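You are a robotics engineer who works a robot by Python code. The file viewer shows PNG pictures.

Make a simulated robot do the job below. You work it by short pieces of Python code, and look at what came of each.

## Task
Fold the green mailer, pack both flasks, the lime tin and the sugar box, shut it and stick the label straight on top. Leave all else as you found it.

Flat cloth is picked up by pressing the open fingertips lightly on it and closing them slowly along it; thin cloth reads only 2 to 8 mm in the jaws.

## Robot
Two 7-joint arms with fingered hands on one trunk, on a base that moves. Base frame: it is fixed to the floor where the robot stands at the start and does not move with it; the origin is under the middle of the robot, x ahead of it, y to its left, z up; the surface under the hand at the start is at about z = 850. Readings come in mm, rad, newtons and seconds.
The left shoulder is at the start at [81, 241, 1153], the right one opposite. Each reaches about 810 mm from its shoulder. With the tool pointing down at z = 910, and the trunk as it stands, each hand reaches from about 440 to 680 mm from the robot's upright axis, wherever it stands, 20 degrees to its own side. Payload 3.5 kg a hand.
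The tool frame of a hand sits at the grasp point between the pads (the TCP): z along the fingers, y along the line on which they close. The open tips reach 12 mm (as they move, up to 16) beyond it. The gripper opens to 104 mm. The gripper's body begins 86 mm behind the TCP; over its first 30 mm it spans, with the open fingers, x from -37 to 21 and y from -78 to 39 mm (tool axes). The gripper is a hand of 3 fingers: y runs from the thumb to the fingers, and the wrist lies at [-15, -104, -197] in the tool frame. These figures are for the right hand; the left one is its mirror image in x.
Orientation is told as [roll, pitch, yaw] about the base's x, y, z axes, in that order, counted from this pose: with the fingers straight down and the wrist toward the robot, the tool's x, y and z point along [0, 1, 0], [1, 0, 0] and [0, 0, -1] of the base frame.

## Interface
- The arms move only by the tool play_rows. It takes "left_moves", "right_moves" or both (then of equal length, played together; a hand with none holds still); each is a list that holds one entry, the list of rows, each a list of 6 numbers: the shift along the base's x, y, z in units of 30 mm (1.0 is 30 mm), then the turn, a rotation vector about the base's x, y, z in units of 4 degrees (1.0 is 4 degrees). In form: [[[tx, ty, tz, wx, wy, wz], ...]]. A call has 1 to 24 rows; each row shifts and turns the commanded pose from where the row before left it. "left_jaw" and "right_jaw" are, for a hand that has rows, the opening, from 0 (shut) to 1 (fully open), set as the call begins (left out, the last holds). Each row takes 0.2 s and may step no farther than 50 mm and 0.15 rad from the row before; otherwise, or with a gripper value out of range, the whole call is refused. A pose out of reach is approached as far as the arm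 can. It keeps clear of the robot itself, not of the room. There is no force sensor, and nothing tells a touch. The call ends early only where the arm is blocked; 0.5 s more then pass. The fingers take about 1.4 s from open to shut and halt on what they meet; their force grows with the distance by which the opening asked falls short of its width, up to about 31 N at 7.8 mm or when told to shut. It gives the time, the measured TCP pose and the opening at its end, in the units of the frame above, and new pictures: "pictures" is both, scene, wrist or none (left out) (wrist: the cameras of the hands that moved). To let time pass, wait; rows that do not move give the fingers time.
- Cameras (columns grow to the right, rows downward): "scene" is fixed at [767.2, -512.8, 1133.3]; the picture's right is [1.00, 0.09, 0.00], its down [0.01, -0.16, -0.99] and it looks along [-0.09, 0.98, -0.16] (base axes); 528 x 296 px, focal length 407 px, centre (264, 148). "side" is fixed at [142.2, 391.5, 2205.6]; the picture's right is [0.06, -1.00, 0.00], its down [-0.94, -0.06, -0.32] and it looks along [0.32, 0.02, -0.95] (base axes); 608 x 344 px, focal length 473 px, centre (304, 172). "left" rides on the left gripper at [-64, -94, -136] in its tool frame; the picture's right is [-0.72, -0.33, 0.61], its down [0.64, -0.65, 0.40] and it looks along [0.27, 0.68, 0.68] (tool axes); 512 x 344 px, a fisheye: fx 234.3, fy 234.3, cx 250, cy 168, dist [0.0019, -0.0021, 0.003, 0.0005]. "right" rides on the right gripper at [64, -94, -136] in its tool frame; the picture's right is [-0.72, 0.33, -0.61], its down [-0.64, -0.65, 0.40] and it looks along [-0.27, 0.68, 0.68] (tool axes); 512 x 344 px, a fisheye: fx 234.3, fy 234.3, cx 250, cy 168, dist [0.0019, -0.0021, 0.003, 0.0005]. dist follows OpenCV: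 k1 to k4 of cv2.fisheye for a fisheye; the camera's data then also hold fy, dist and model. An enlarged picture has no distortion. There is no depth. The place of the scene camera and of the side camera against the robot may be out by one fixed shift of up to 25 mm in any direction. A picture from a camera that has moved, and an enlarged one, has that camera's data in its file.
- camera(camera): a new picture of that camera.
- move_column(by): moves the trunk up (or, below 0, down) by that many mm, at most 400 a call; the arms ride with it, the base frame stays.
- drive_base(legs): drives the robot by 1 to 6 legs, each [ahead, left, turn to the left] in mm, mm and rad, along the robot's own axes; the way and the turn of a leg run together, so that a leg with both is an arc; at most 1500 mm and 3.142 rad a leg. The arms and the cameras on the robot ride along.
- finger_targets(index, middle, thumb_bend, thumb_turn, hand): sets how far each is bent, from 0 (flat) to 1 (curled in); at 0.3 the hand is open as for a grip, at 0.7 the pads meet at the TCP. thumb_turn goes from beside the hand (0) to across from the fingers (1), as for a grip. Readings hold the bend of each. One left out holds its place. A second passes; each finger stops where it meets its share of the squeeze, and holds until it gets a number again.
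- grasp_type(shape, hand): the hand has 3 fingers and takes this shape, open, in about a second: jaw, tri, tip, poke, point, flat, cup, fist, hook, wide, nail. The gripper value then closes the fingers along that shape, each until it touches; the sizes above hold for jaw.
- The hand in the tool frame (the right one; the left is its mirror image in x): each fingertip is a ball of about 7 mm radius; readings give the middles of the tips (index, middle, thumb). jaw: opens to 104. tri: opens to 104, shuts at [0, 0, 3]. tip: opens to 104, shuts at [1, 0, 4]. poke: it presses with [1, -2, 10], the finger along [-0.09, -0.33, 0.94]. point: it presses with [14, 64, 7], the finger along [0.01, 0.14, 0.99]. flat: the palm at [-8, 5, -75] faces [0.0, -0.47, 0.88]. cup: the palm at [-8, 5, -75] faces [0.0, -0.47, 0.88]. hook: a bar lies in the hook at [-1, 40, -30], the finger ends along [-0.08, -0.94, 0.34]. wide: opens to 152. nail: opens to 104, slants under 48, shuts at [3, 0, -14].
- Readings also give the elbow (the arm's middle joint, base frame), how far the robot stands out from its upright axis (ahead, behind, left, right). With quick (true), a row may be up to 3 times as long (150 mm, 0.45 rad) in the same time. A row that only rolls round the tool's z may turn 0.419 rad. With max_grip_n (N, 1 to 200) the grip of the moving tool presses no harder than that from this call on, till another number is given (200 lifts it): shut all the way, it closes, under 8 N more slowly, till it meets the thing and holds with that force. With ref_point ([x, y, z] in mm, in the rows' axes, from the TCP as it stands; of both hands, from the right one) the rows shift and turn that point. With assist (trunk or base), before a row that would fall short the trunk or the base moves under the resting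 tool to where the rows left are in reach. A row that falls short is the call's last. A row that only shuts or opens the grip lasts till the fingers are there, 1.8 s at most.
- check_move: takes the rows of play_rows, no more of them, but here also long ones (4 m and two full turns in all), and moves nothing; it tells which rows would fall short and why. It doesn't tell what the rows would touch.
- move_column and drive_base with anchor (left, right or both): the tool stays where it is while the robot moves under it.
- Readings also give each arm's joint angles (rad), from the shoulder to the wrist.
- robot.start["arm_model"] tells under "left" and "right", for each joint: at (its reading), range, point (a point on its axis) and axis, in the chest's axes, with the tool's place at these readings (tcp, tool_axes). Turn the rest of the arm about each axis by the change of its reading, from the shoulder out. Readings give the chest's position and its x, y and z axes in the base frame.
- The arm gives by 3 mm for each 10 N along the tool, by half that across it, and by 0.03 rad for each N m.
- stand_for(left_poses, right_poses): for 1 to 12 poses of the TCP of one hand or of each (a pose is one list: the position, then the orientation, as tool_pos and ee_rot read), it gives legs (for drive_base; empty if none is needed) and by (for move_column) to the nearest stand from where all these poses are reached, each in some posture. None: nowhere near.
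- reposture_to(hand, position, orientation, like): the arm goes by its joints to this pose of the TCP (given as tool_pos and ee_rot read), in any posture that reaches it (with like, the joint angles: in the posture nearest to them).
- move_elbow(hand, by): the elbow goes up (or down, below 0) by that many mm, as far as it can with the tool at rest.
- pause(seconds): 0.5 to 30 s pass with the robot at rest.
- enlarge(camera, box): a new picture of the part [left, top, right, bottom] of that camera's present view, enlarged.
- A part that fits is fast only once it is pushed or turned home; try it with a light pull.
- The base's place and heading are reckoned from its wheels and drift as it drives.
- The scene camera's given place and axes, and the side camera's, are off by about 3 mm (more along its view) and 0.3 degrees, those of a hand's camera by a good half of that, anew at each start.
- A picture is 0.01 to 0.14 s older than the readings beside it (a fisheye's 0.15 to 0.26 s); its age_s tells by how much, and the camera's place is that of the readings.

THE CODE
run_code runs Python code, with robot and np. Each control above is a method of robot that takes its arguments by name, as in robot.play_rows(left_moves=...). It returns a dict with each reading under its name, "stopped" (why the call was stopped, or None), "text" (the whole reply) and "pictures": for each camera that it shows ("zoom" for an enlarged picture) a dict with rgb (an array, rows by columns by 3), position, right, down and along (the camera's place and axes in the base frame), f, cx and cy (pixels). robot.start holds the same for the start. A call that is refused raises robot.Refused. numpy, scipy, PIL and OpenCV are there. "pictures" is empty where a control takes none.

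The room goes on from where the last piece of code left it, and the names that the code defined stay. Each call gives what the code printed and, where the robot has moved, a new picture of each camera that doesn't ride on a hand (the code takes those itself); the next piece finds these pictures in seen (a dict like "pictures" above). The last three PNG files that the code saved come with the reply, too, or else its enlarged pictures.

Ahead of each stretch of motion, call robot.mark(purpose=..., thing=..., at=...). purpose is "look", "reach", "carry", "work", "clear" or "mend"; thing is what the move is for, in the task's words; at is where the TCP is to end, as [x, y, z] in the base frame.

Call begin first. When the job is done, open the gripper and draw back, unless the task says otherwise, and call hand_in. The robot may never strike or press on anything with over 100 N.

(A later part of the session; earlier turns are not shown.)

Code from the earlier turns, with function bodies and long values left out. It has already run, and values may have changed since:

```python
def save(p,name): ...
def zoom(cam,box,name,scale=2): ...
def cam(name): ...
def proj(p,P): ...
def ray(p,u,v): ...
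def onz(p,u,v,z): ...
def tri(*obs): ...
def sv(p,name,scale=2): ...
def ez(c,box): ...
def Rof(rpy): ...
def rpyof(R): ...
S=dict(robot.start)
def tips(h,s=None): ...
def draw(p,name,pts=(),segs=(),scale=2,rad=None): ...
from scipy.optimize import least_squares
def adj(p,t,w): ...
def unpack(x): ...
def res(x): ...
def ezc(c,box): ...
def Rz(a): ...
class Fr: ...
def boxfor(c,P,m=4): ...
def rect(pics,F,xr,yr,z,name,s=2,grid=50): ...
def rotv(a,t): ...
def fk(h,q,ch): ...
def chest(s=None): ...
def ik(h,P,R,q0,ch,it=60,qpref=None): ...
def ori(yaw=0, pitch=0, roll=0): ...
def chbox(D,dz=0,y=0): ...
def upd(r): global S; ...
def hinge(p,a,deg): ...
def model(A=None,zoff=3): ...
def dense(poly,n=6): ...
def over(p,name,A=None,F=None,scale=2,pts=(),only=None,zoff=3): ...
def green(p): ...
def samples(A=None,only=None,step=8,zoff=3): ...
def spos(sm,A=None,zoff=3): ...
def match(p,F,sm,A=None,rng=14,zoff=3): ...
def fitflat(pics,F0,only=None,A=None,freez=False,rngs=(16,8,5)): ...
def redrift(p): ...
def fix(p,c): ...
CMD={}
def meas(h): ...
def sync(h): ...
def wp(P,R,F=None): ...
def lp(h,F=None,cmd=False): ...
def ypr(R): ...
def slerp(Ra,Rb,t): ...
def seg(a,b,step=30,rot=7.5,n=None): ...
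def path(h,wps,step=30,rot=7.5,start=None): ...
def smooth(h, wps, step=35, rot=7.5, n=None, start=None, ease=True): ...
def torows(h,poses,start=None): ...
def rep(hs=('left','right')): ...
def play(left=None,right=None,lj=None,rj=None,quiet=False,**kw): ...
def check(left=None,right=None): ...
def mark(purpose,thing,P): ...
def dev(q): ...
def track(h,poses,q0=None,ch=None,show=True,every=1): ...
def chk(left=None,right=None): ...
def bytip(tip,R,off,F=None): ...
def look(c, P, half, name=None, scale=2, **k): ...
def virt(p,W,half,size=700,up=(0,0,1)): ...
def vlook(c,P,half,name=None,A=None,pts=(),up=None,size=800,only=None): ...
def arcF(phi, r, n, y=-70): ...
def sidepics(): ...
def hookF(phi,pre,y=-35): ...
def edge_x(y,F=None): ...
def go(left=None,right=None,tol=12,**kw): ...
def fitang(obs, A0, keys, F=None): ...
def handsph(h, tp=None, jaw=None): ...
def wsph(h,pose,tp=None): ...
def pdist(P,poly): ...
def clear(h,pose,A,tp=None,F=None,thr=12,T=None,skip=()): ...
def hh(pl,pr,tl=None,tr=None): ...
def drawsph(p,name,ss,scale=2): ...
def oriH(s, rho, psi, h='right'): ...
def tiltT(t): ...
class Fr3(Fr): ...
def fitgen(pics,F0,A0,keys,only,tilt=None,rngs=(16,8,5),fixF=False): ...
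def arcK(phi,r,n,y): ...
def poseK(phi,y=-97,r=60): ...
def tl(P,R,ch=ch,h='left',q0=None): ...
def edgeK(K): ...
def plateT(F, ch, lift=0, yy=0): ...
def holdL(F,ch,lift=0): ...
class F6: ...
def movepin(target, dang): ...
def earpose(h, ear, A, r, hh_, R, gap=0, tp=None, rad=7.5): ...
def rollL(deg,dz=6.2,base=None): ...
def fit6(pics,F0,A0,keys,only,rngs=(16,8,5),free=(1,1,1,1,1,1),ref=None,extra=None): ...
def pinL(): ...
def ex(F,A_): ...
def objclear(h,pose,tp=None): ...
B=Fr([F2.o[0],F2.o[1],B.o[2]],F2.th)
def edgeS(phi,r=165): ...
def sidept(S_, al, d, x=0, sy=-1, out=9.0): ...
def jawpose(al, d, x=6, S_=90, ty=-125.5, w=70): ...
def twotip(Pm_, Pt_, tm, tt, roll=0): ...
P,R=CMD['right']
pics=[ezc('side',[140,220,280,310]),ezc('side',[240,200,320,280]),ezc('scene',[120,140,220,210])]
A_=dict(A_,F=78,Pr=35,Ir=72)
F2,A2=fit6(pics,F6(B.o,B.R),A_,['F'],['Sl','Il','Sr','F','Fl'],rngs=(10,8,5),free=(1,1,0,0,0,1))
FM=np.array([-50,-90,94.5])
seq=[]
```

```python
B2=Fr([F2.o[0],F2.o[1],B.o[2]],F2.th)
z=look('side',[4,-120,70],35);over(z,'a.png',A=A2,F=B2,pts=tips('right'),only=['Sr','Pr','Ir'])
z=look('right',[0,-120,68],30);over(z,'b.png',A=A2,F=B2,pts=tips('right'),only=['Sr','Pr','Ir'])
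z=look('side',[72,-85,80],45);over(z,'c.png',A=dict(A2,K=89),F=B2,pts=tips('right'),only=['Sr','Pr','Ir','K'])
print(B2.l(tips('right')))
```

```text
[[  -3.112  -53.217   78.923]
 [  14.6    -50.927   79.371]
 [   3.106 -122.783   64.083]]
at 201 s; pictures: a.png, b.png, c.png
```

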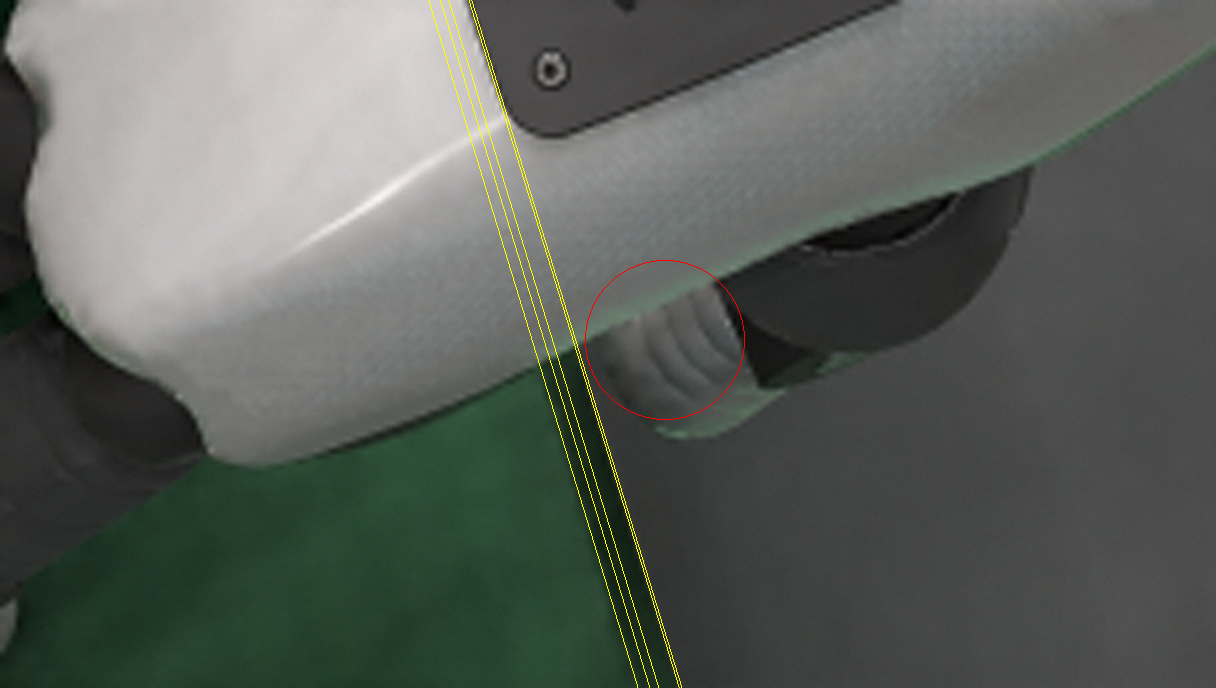

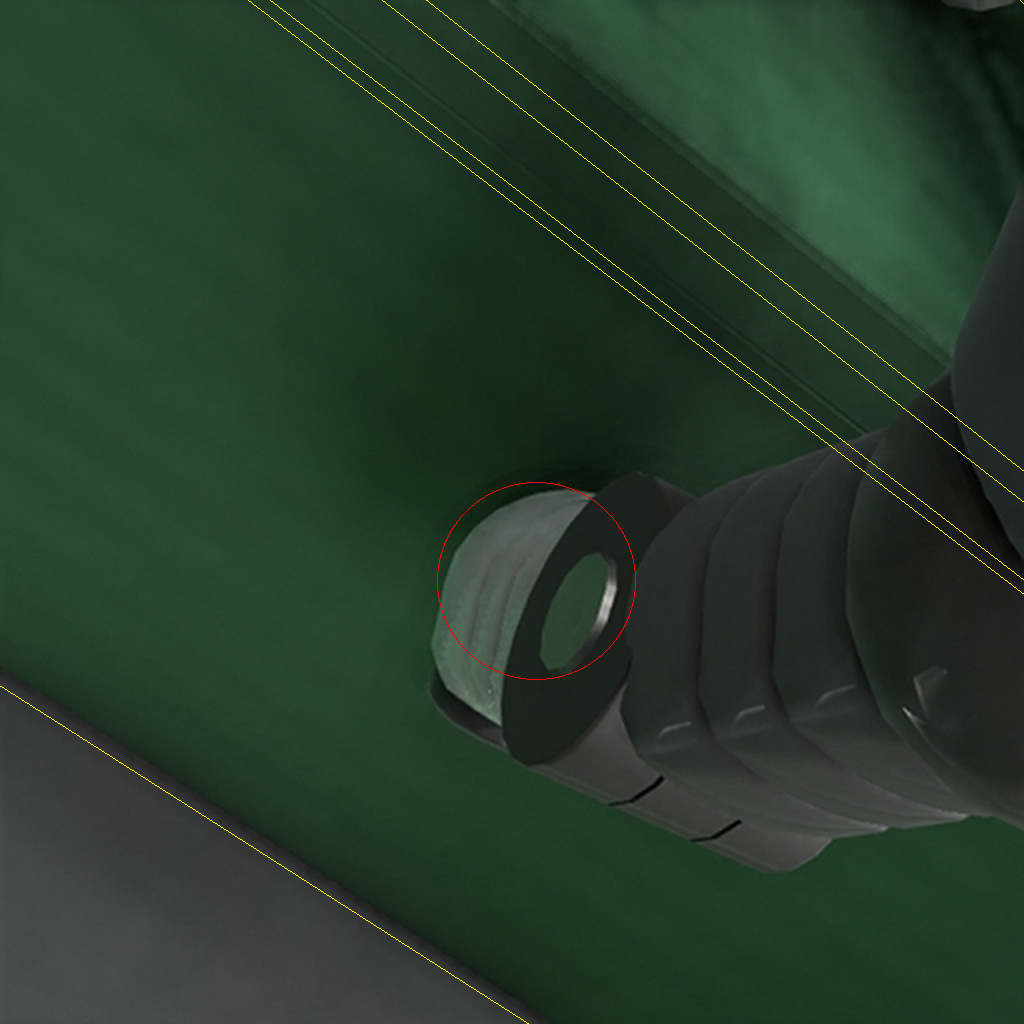

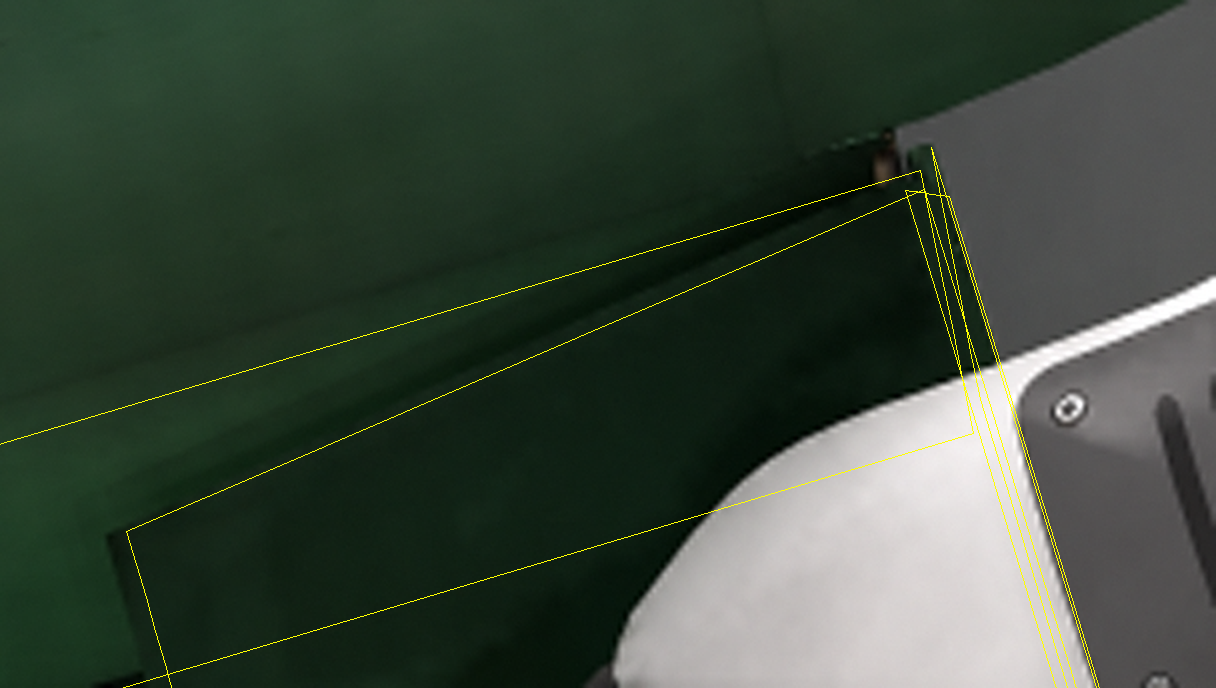

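```python
B=Fr(B.w([1,0,0]),B.th)
for roll in (-20,-10,0,10,20):
  for FM in ([-50,-90,94.5],[-52,-85,93.5]):
    seq=[]
    for T_,h_ in (((-70,-127,70),24),((-88,-132,74),33),((-103,-126,75),33),((-105,-116,74),31),((-97,-111,74),26),((-85,-118,67),26)):
        p,s,w1,w2=twotip(FM,T_,[-11,h_,3],[0,-h_-1,3],roll);seq+=seg(seq[-1] if seq else CMD['right'],p,step=30,rot=8)
        if T_[0]==-105: s4=s;idx=B.l(p[0]+p[1]@[6,h_,3.5]).round(0)
    print(roll,FM,s4,idx,chk(None,seq)[:130])
```

```text
-20 [-50, -90, 94.5] [29.3 16.3] [-58. -76.  88.] right hand would fall short: row 8, 9, 10, 11, 12 (row 8: the arm would meet the robot's body; short by 2.0 mm and 0.052 rad; the 
-20 [-52, -85, 93.5] [34.7 15.3] [-61. -72.  87.] right hand would fall short: row 8, 9, 10, 11 (row 8: the arm would meet the robot's body; short by 5.0 mm and 0.122 rad; the last
-10 [-50, -90, 94.5] [32.5 17.4] [-59. -76.  91.] right hand would fall short: row 8, 9, 10, 11 (row 8: the arm would meet the robot's body; short by 2.0 mm and 0.07 rad; another p
-10 [-52, -85, 93.5] [37.6 16.3] [-62. -72.  90.] right hand would fall short: row 8, 9, 10 (row 8: the arm would meet the robot's body; short by 5.0 mm and 0.122 rad; another post
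0 [-50, -90, 94.5] [35.8 18.9] [-60. -76.  94.] right hand would fall short: row 9, 10 (row 9: the arm would meet the robot's body; short by 3.0 mm and 0.07 rad; another posture 
0 [-52, -85, 93.5] [40.7 17.9] [-63. -72.  93.] right hand would fall short: row 9 (row 9: the arm would meet the robot's body; short by 4.0 mm and 0.087 rad; another posture of 
10 [-50, -90, 94.5] [39.4 21.1] [-61. -77.  97.] every row is in reach
10 [-52, -85, 93.5] [44.2 20. ] [-64. -73.  96.] every row is in reach
20 [-50, -90, 94.5] [43.7 24.1] [-61. -78. 100.] every row is in reach
20 [-52, -85, 93.5] [48.2 23. ] [-64. -74.  99.] every row is in reach
at 201 s; pictures: scene, side
```

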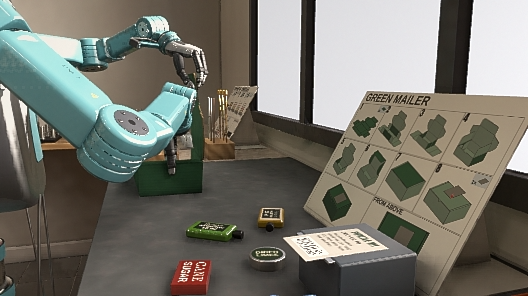

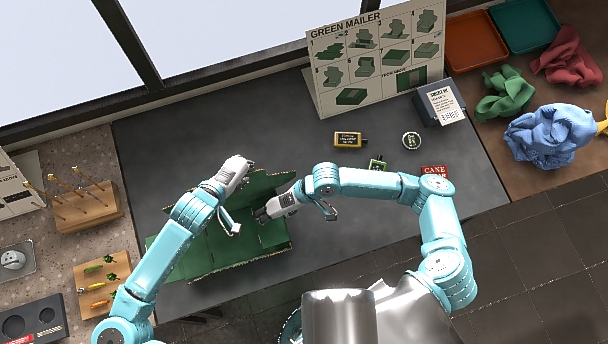

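```python
seq=[]
for FM,T_,h_,roll in (([14,-60,86],(2,-127,68),34,0),([2,-72,90],(-10,-127,69),30,3),([-16,-83,93],(-30,-127,70),26,7),([-36,-88,94],(-53,-127,70),24.5,11),([-50,-90,94],(-71,-126.5,70),24.5,15)):
    p,s,w1,w2=twotip(FM,T_,[-11,h_,3.3],[0,-h_-1,3],roll);seq.append(p);print(s,w1,w2)
pr=smooth('right',seq,step=16,rot=6);print(len(pr))
mark('work','front corner of the green mailer',pr[-1][0])
go(None,pr,rj=0.33,max_grip_n=4)
print(B.l(tips('right')).round(1),S['right_fingertips'],S['right_bend']);rep(['left'])
A_=dict(A_,F=78,Pr=42,Ir=58)
look('left',[-40,-100,70],80,'a.png')
look('right',[-70,-110,75],55,'b.png')
look('side',[-60,-110,75],55,'c.png',A=A_)
```

```text
[89.2 15.3] 70.4 69.9
[89.8 21.7] 60.1 62.0
[89.2 29.3] 51.6 54.1
[87.6 34.1] 48.8 51.2
[84.2 36.1] 48.5 51.2
8
right pos [ -66.5 -110.1   87.8] ypr [84.1 35.8 14.7] meas-cmd [-0.7  0.2  2.3] 0.3 w 41.7 q [ 0.29  0.83 -0.68  2.13  1.52 -0.53 -0.55] elb [-173. -565.  175.]
[[ -65.8  -86.6  100.6]
 [ -50.1  -84.9   98.9]
 [ -73.  -129.6   70.2]] [[4.9, 26.0, 4.0], [-10.4, 30.0, 4.1], [-0.2, -26.9, 2.9]] [0.55, 0.52, 0.55, 1.0]
left pos [ 76.8 -49.4 274.1] ypr [-42.4  17.1  -1.4] meas-cmd [1.9 1.1 7.3] 0.7 w 8.4 q [ 1.58  0.47 -1.3   1.72  1.35 -0.88  0.23] elb [-214.  264.  367.]
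at 203 s; pictures: scene, side, a.png, b.png, c.png
```

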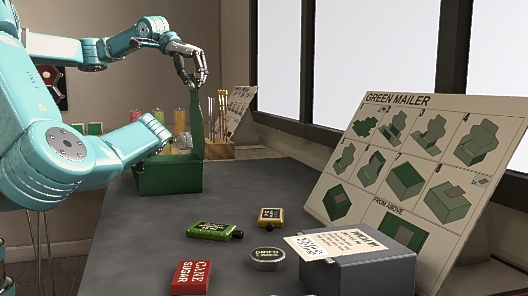

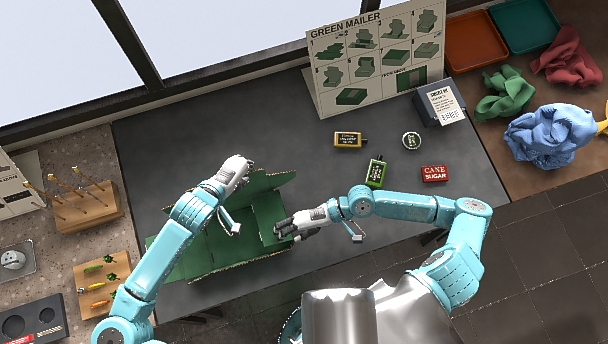

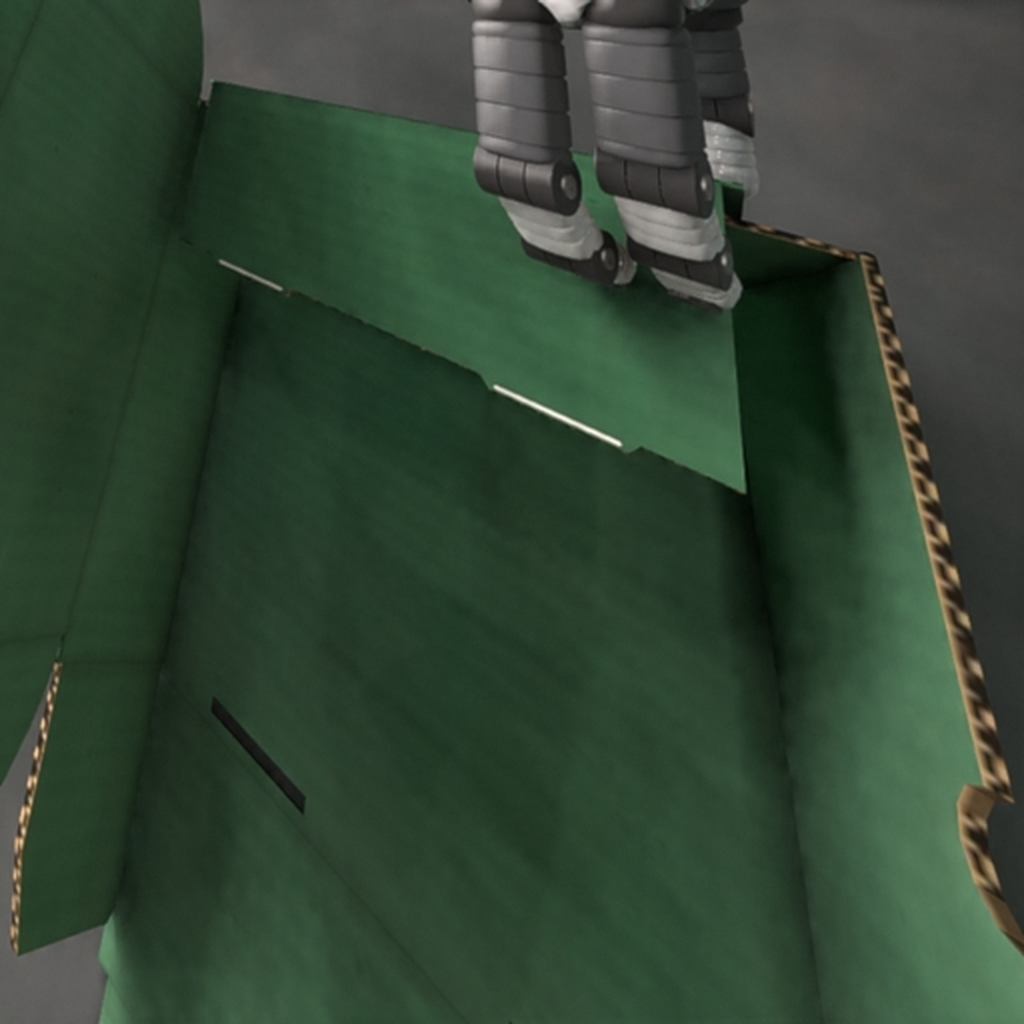

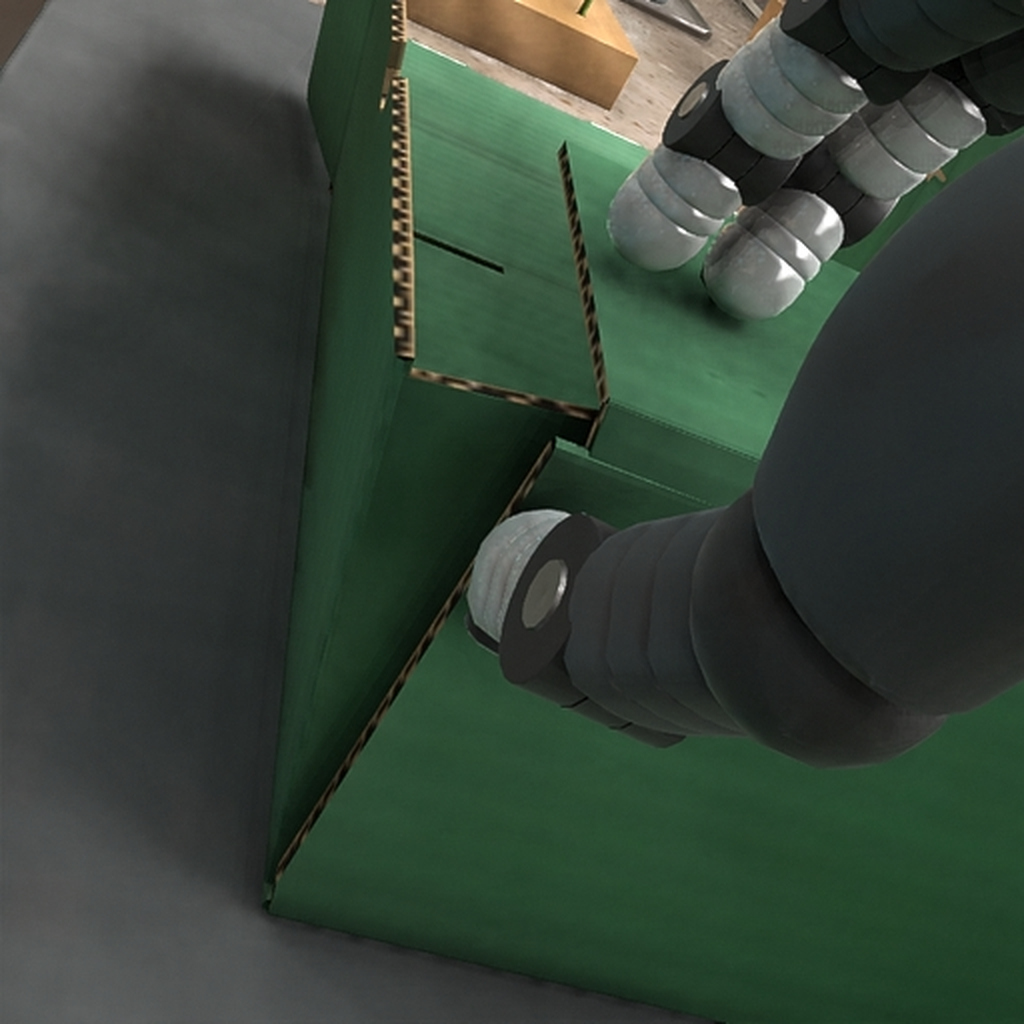

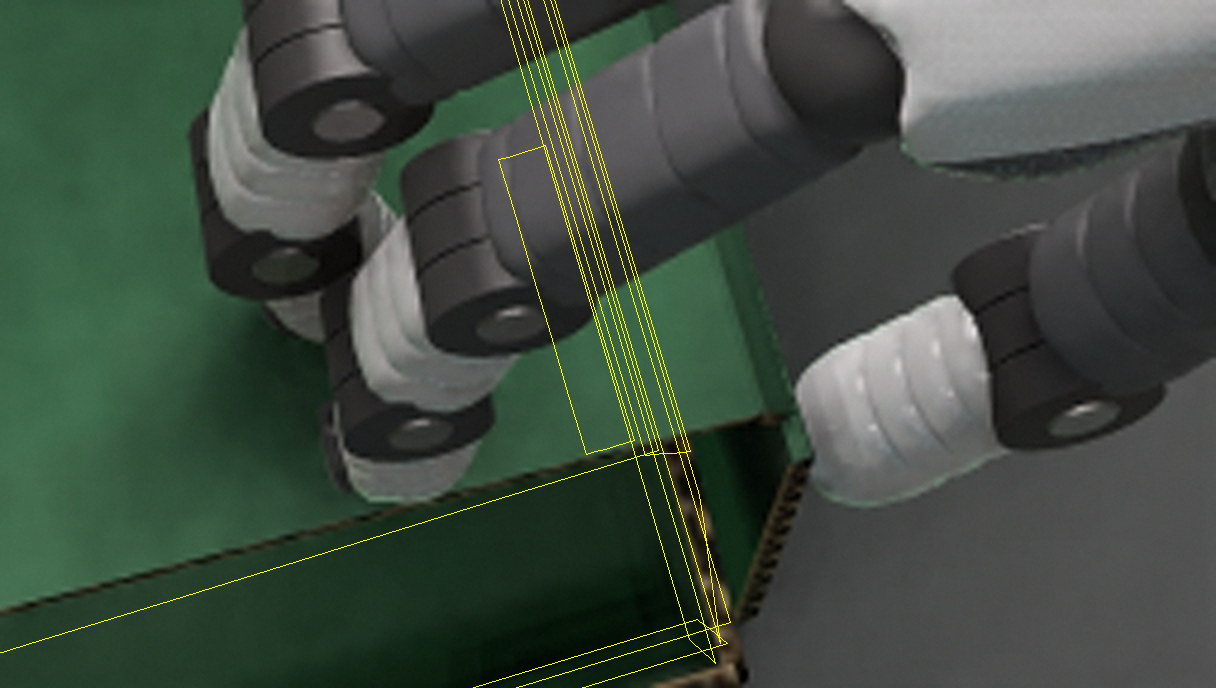

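```python
P,R=CMD['right']
go(None,[(P+B.R@[0,3,-1],R),(P+B.R@[0,6,-3.5],R)])
print(B.l(tips('right')).round(1),S['right_fingertips'],S['right_bend'])
look('right',[-70,-110,75],55,'b.png')
look('side',[-60,-110,75],55,'c.png',A=A_)
```

```text
right pos [ -65.9 -104.7   82.8] ypr [84.5 36.1 14.9] meas-cmd [-0.1 -0.4  0.8] 0.3 w 41.9 q [ 0.3   0.8  -0.7   2.11  1.52 -0.53 -0.55] elb [-171. -558.  169.]
[[ -65.2  -81.3   95.7]
 [ -48.9  -78.7   94.2]
 [ -72.3 -123.8   66. ]] [[4.9, 26.0, 4.0], [-11.0, 30.9, 4.3], [0.1, -26.2, 2.5]] [0.55, 0.52, 0.55, 1.0]
at 204 s; pictures: scene, side, b.png, c.png
```

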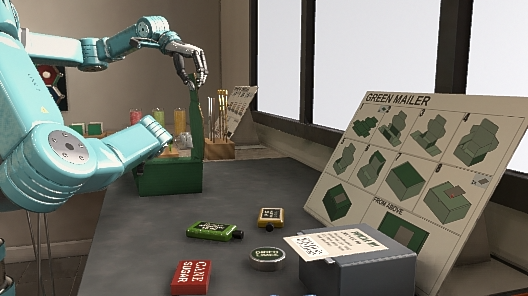

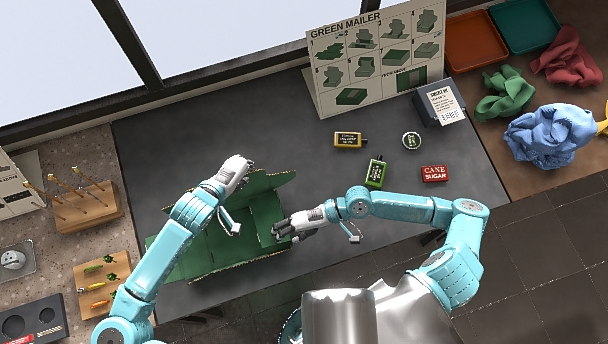

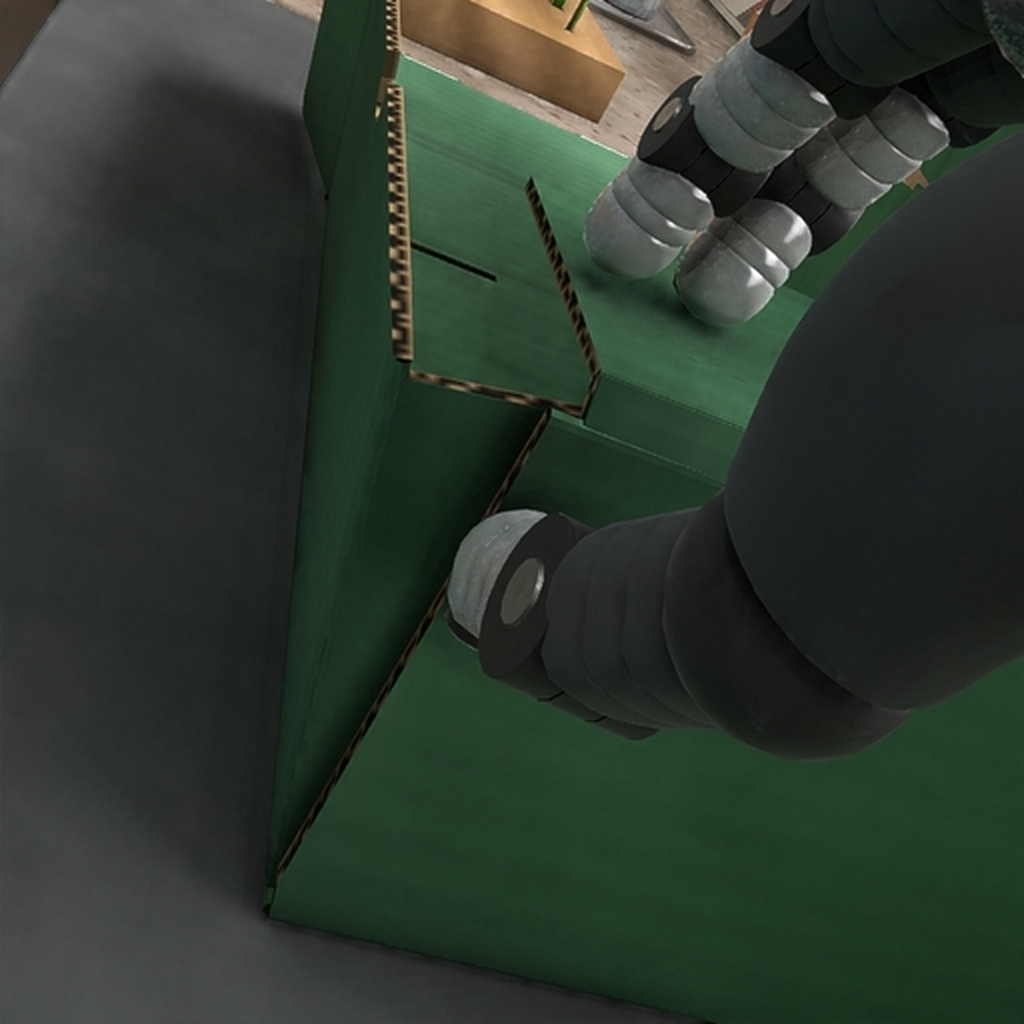

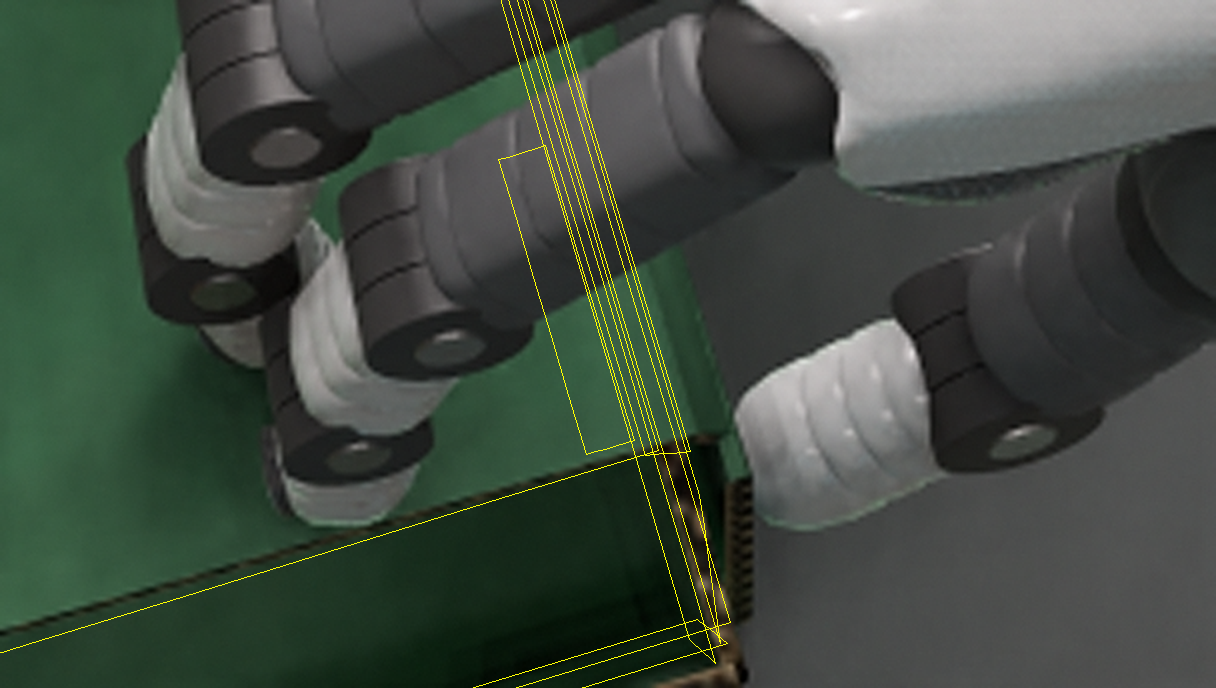

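```python
P,R=CMD['right']
go(None,[(P+B.R@[0,1.5,-3],R)])
r=upd(robot.finger_targets(thumb_bend=0.44,hand='right'))
print(B.l(tips('right')).round(1),S['right_fingertips'],S['right_bend'])
look('side',[-60,-110,75],55,'c.png',A=A_)
tm=np.array(S['right_fingertips'][1]);tt=np.array(S['right_fingertips'][2])
Pc,Rc=lp('right',cmd=True);FMc=Pc+Rc@tm;dm=B.l(tips('right')[1])-FMc;print(FMc,dm)
for T_ in ((-88,-134,66),(-103,-127,69),(-107,-116,70)):
    p,s,w1,w2=twotip(FMc,np.array(T_)-dm,tm,tt,15);print(s,w1,w2,B.l(p[0]+p[1]@tt)+dm)
```

```text
right pos [ -67.  -103.2   82.3] ypr [84.4 36.  14.9] meas-cmd [-1.2 -0.4  3.3] 0.3 w 36.6 q [ 0.3   0.79 -0.7   2.1   1.51 -0.53 -0.55] elb [-172. -558.  172.]
[[ -66.3  -80.5   91.1]
 [ -48.9  -76.7   90.7]
 [ -72.8 -129.6   55.5]] [[5.6, 23.1, 4.1], [-10.9, 29.9, 4.1], [-2.0, -37.4, 3.1]] [0.58, 0.53, 0.49, 1.0]
[-48.956 -77.745  89.972] [0.069 1.057 0.699]
[69.5 23.5] 73.6 67.9 [ -84.947 -129.526   67.926]
[55.6 20.1] 77.0 67.9 [ -96.6   -121.05    71.563]
[46.8 20.2] 73.1 67.9 [-102.83  -113.179   71.483]
at 206 s; pictures: scene, side, c.png
```

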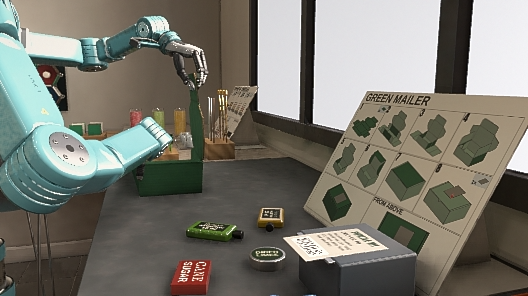

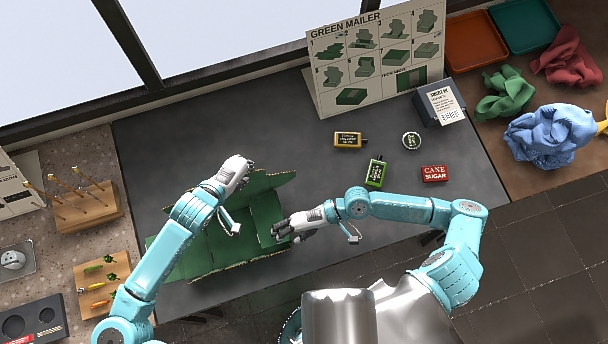

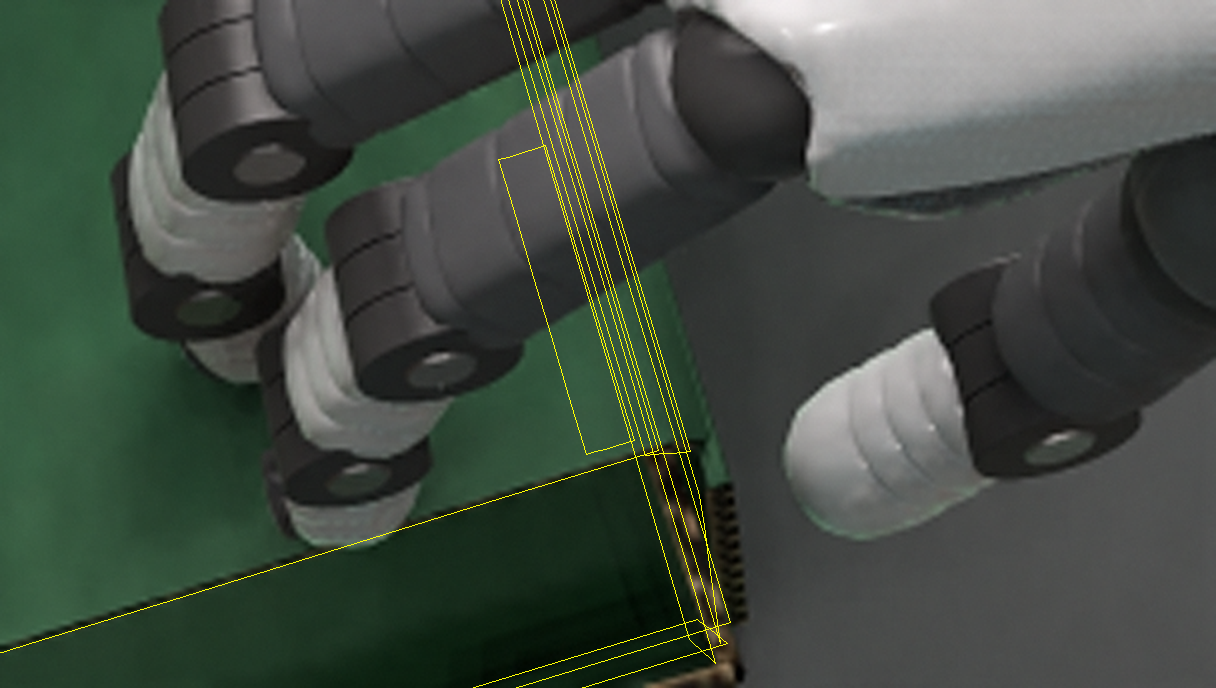

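```python
r=robot.camera(camera='right');print({k:r[k] for k in r if 'right_f' in k or 'right_bend' in k})
r=upd(robot.finger_targets(thumb_bend=0.38,hand='right'))
print(B.l(tips('right')).round(1),S['right_fingertips'],S['right_bend'])
tm=np.array(S['right_fingertips'][1]);tt=np.array(S['right_fingertips'][2])
Pc,Rc=lp('right',cmd=True);FMc=Pc+Rc@tm;dm=B.l(tips('right')[1])-FMc;print(FMc,dm)
seq=[]
for T_ in ((-88,-136,60),(-103,-128,64),(-109,-118,66)):
    p,s,w1,w2=twotip(FMc,np.array(T_)-dm,tm,tt,15);seq.append(p);print(s,w1,w2,(B.l(p[0]+p[1]@tt)+dm).round(1),(B.l(p[0]+p[1]@np.array(S['right_fingertips'][0]))+dm).round(1))
look('side',[-60,-110,75],55,'c.png',A=A_,pts=tips('right'))
```

```text
{}
[[ -66.3  -80.5   91.2]
 [ -48.5  -78.1   90.2]
 [ -72.9 -135.5   51.2]] [[5.6, 23.1, 4.1], [-11.6, 28.5, 3.6], [-3.5, -44.6, 3.0]] [0.58, 0.53, 0.43, 1.0]
[-48.536 -79.221  89.385] [0.051 1.074 0.802]
[69.5 26.7] 76.3 73.5 [ -86.6 -133.9   61.1] [-66.4 -76.4  91.9]
[54.9 22.7] 78.4 73.5 [ -99.6 -124.9   65.6] [-65.4 -72.1  92.2]
[45.5 21.5] 76.4 73.5 [-106.8 -116.5   66.9] [-64.2 -69.5  92.3]
at 207 s; pictures: scene, side, c.png
```

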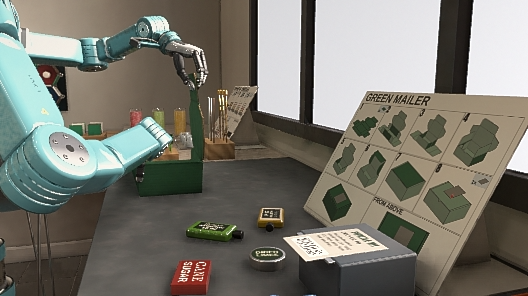

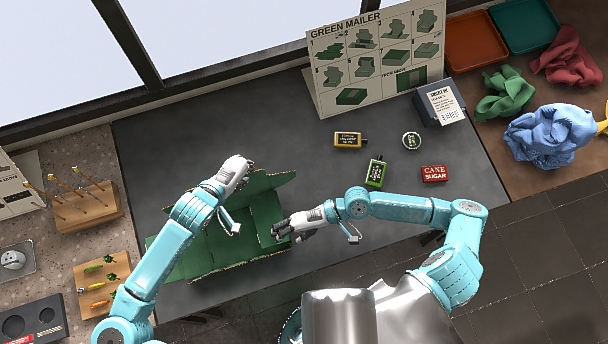

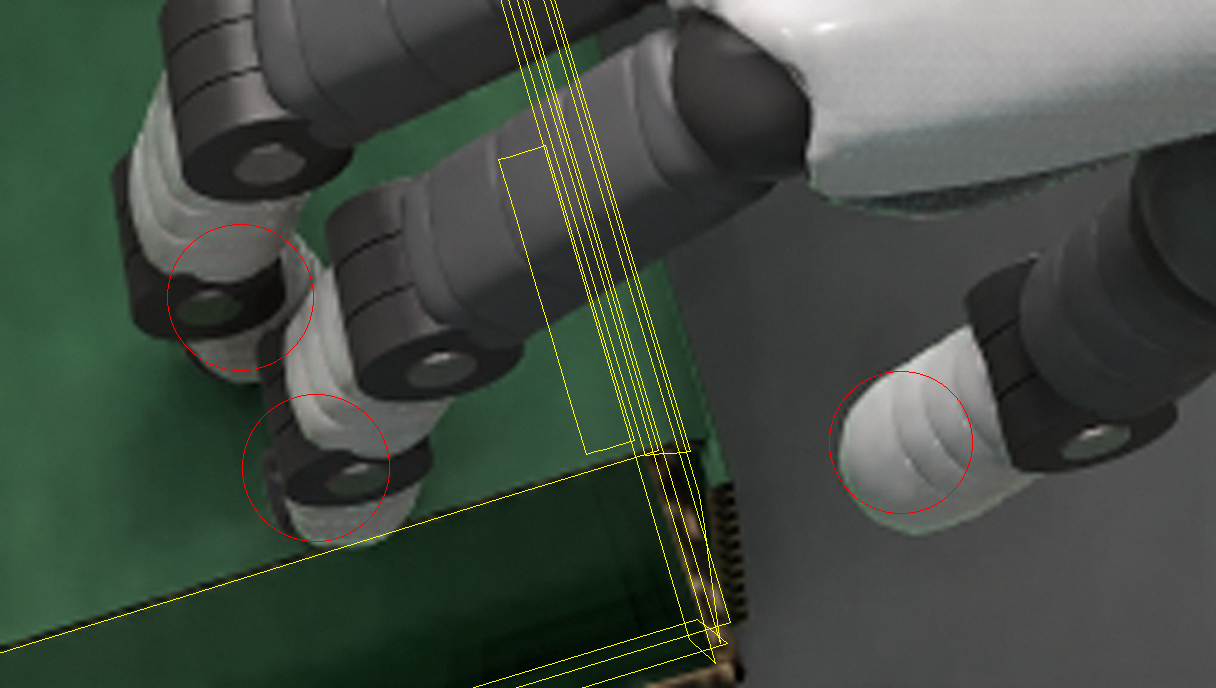

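```python
seq=[]
for k,T_ in enumerate(((-80,-136,55),(-88,-136,60),(-96,-133,63),(-103,-128,65),(-107,-123,66),(-109.5,-119,66))):
    p,s,w1,w2=twotip(FMc+np.array([0,2.5,-0.6])*(k+1)/6,np.array(T_)-dm,tm,tt,15);seq.append(p)
pr=path('right',seq,step=20,rot=7.5);print(len(pr))
go(None,pr)
print(B.l(tips('right')).round(1),S['right_fingertips'],S['right_bend'])
look('side',[-70,-110,75],55,'c.png',A=A_,pts=tips('right'))
look('right',[-80,-110,70],55,'b.png')
look('left',[-60,-100,70],60,'a.png')
```

```text
7
right pos [-76.7 -88.   85.7] ypr [47.3 20.4 14.9] meas-cmd [0.3 0.4 0.3] 0.2 w 57.0 q [ 0.06  0.39 -0.62  2.43  0.17 -1.13  0.48] elb [-256. -473.  101.]
[[ -64.2  -68.1   91.2]
 [ -48.3  -76.2   89.1]
 [-107.3 -118.8   66.3]] [[5.6, 23.1, 4.1], [-11.6, 28.5, 3.6], [-3.5, -47.3, 2.8]] [0.58, 0.53, 0.4, 1.0]
at 209 s; pictures: scene, side, c.png, b.png, a.png
```

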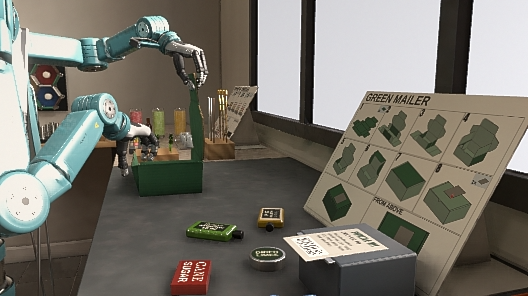

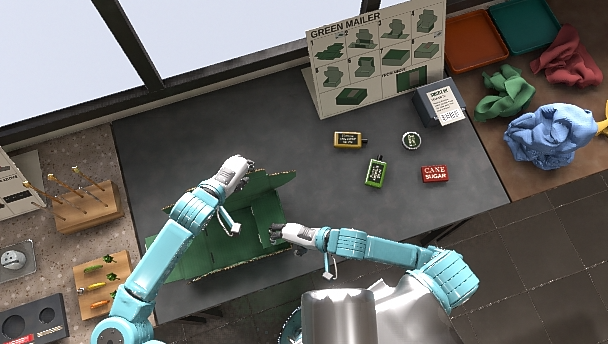

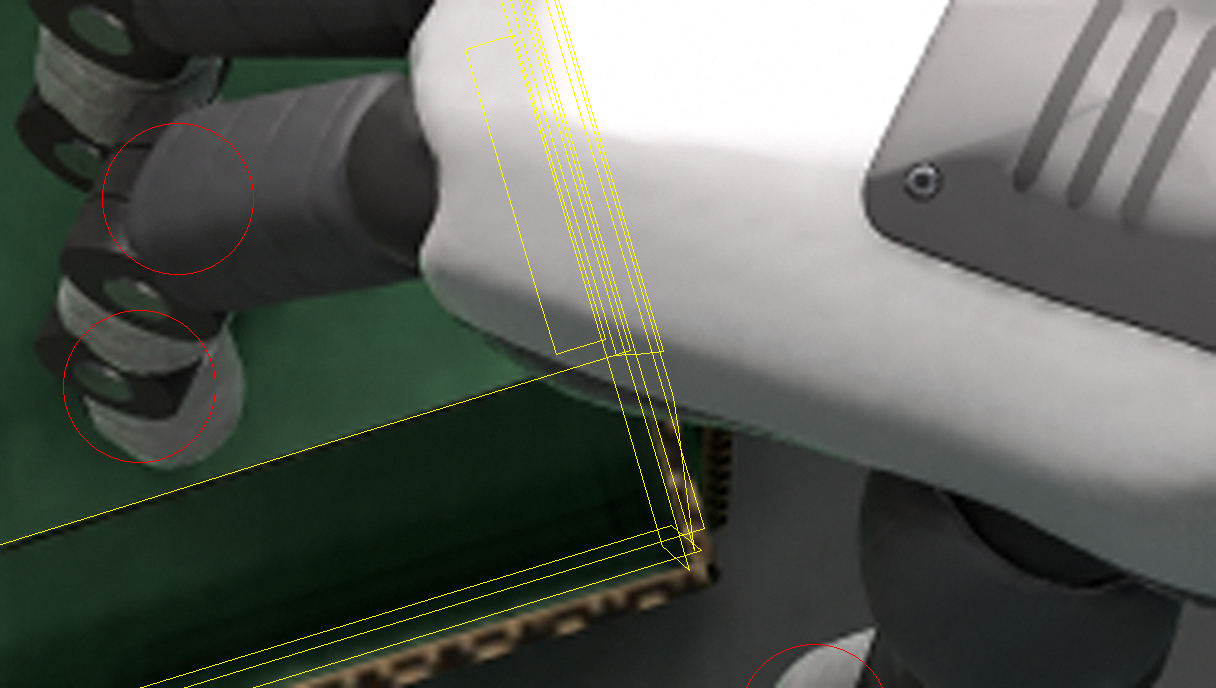

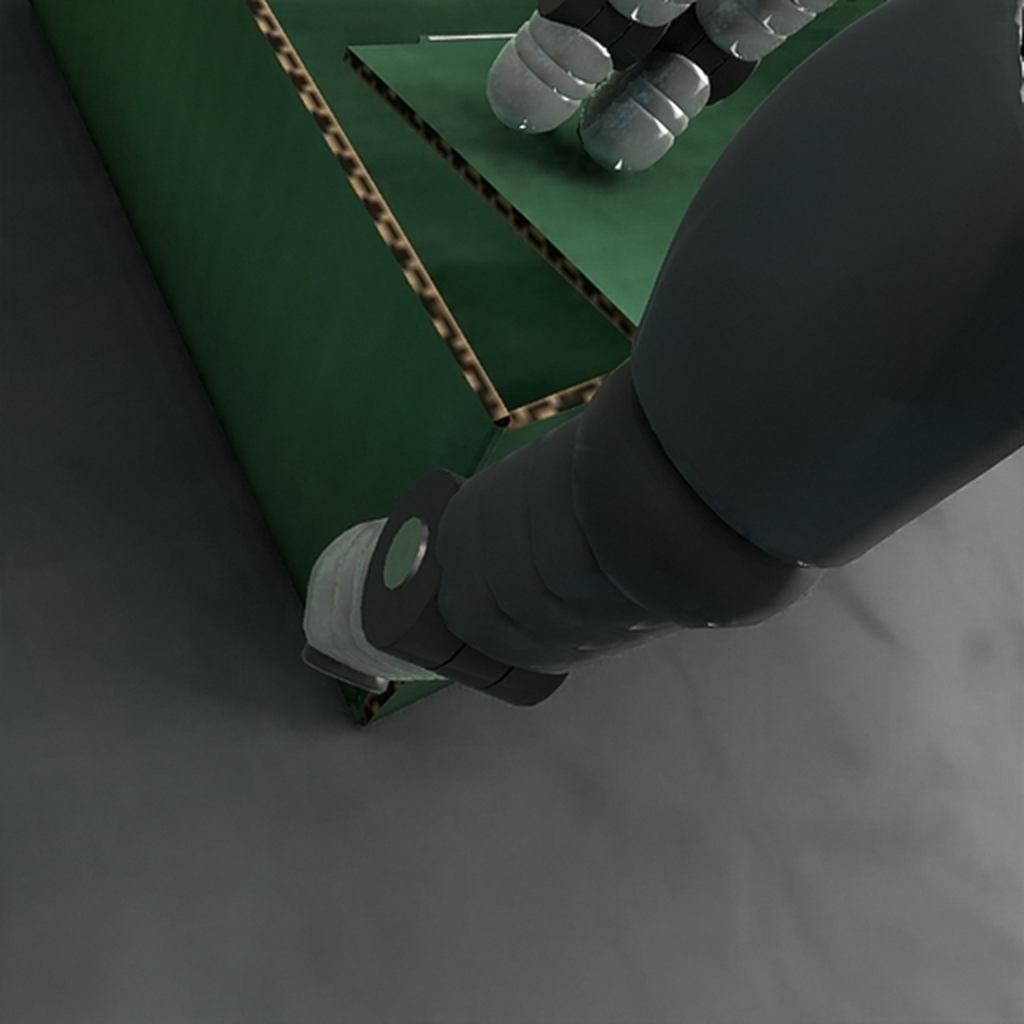

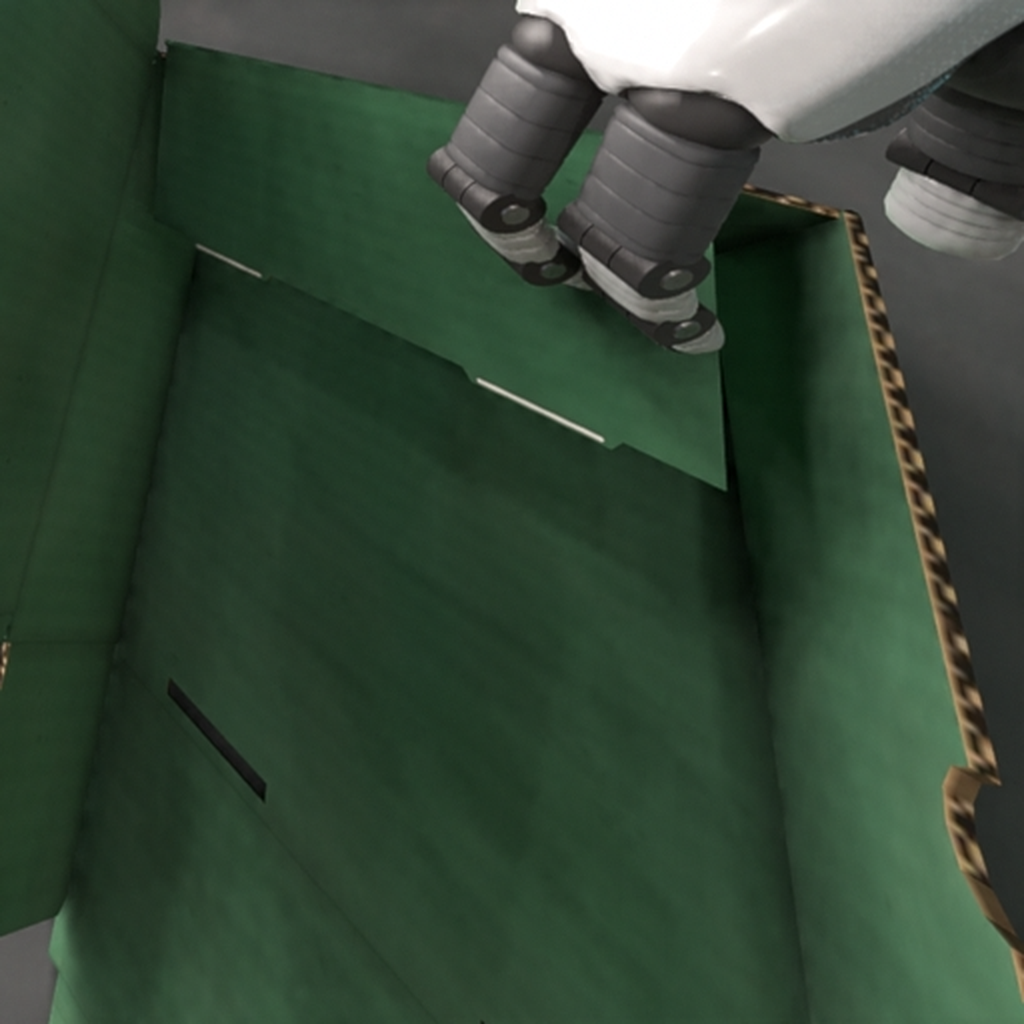

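```python
r=upd(robot.finger_targets(thumb_bend=0.545,hand='right'))
print(B.l(tips('right')).round(1),S['right_fingertips'],S['right_bend'])
look('side',[-80,-110,75],55,'c.png',A=A_,pts=tips('right'))
look('right',[-80,-110,70],55,'b.png')
look('left',[-60,-100,70],60,'a.png')
```

```text
[[ -64.4  -68.2   90.9]
 [ -48.4  -76.2   88.8]
 [ -98.5 -107.9   70.8]] [[5.6, 23.1, 4.1], [-11.6, 28.5, 3.6], [-1.3, -32.6, 3.6]] [0.58, 0.53, 0.53, 1.0]
at 211 s; pictures: scene, side, c.png, b.png, a.png
```

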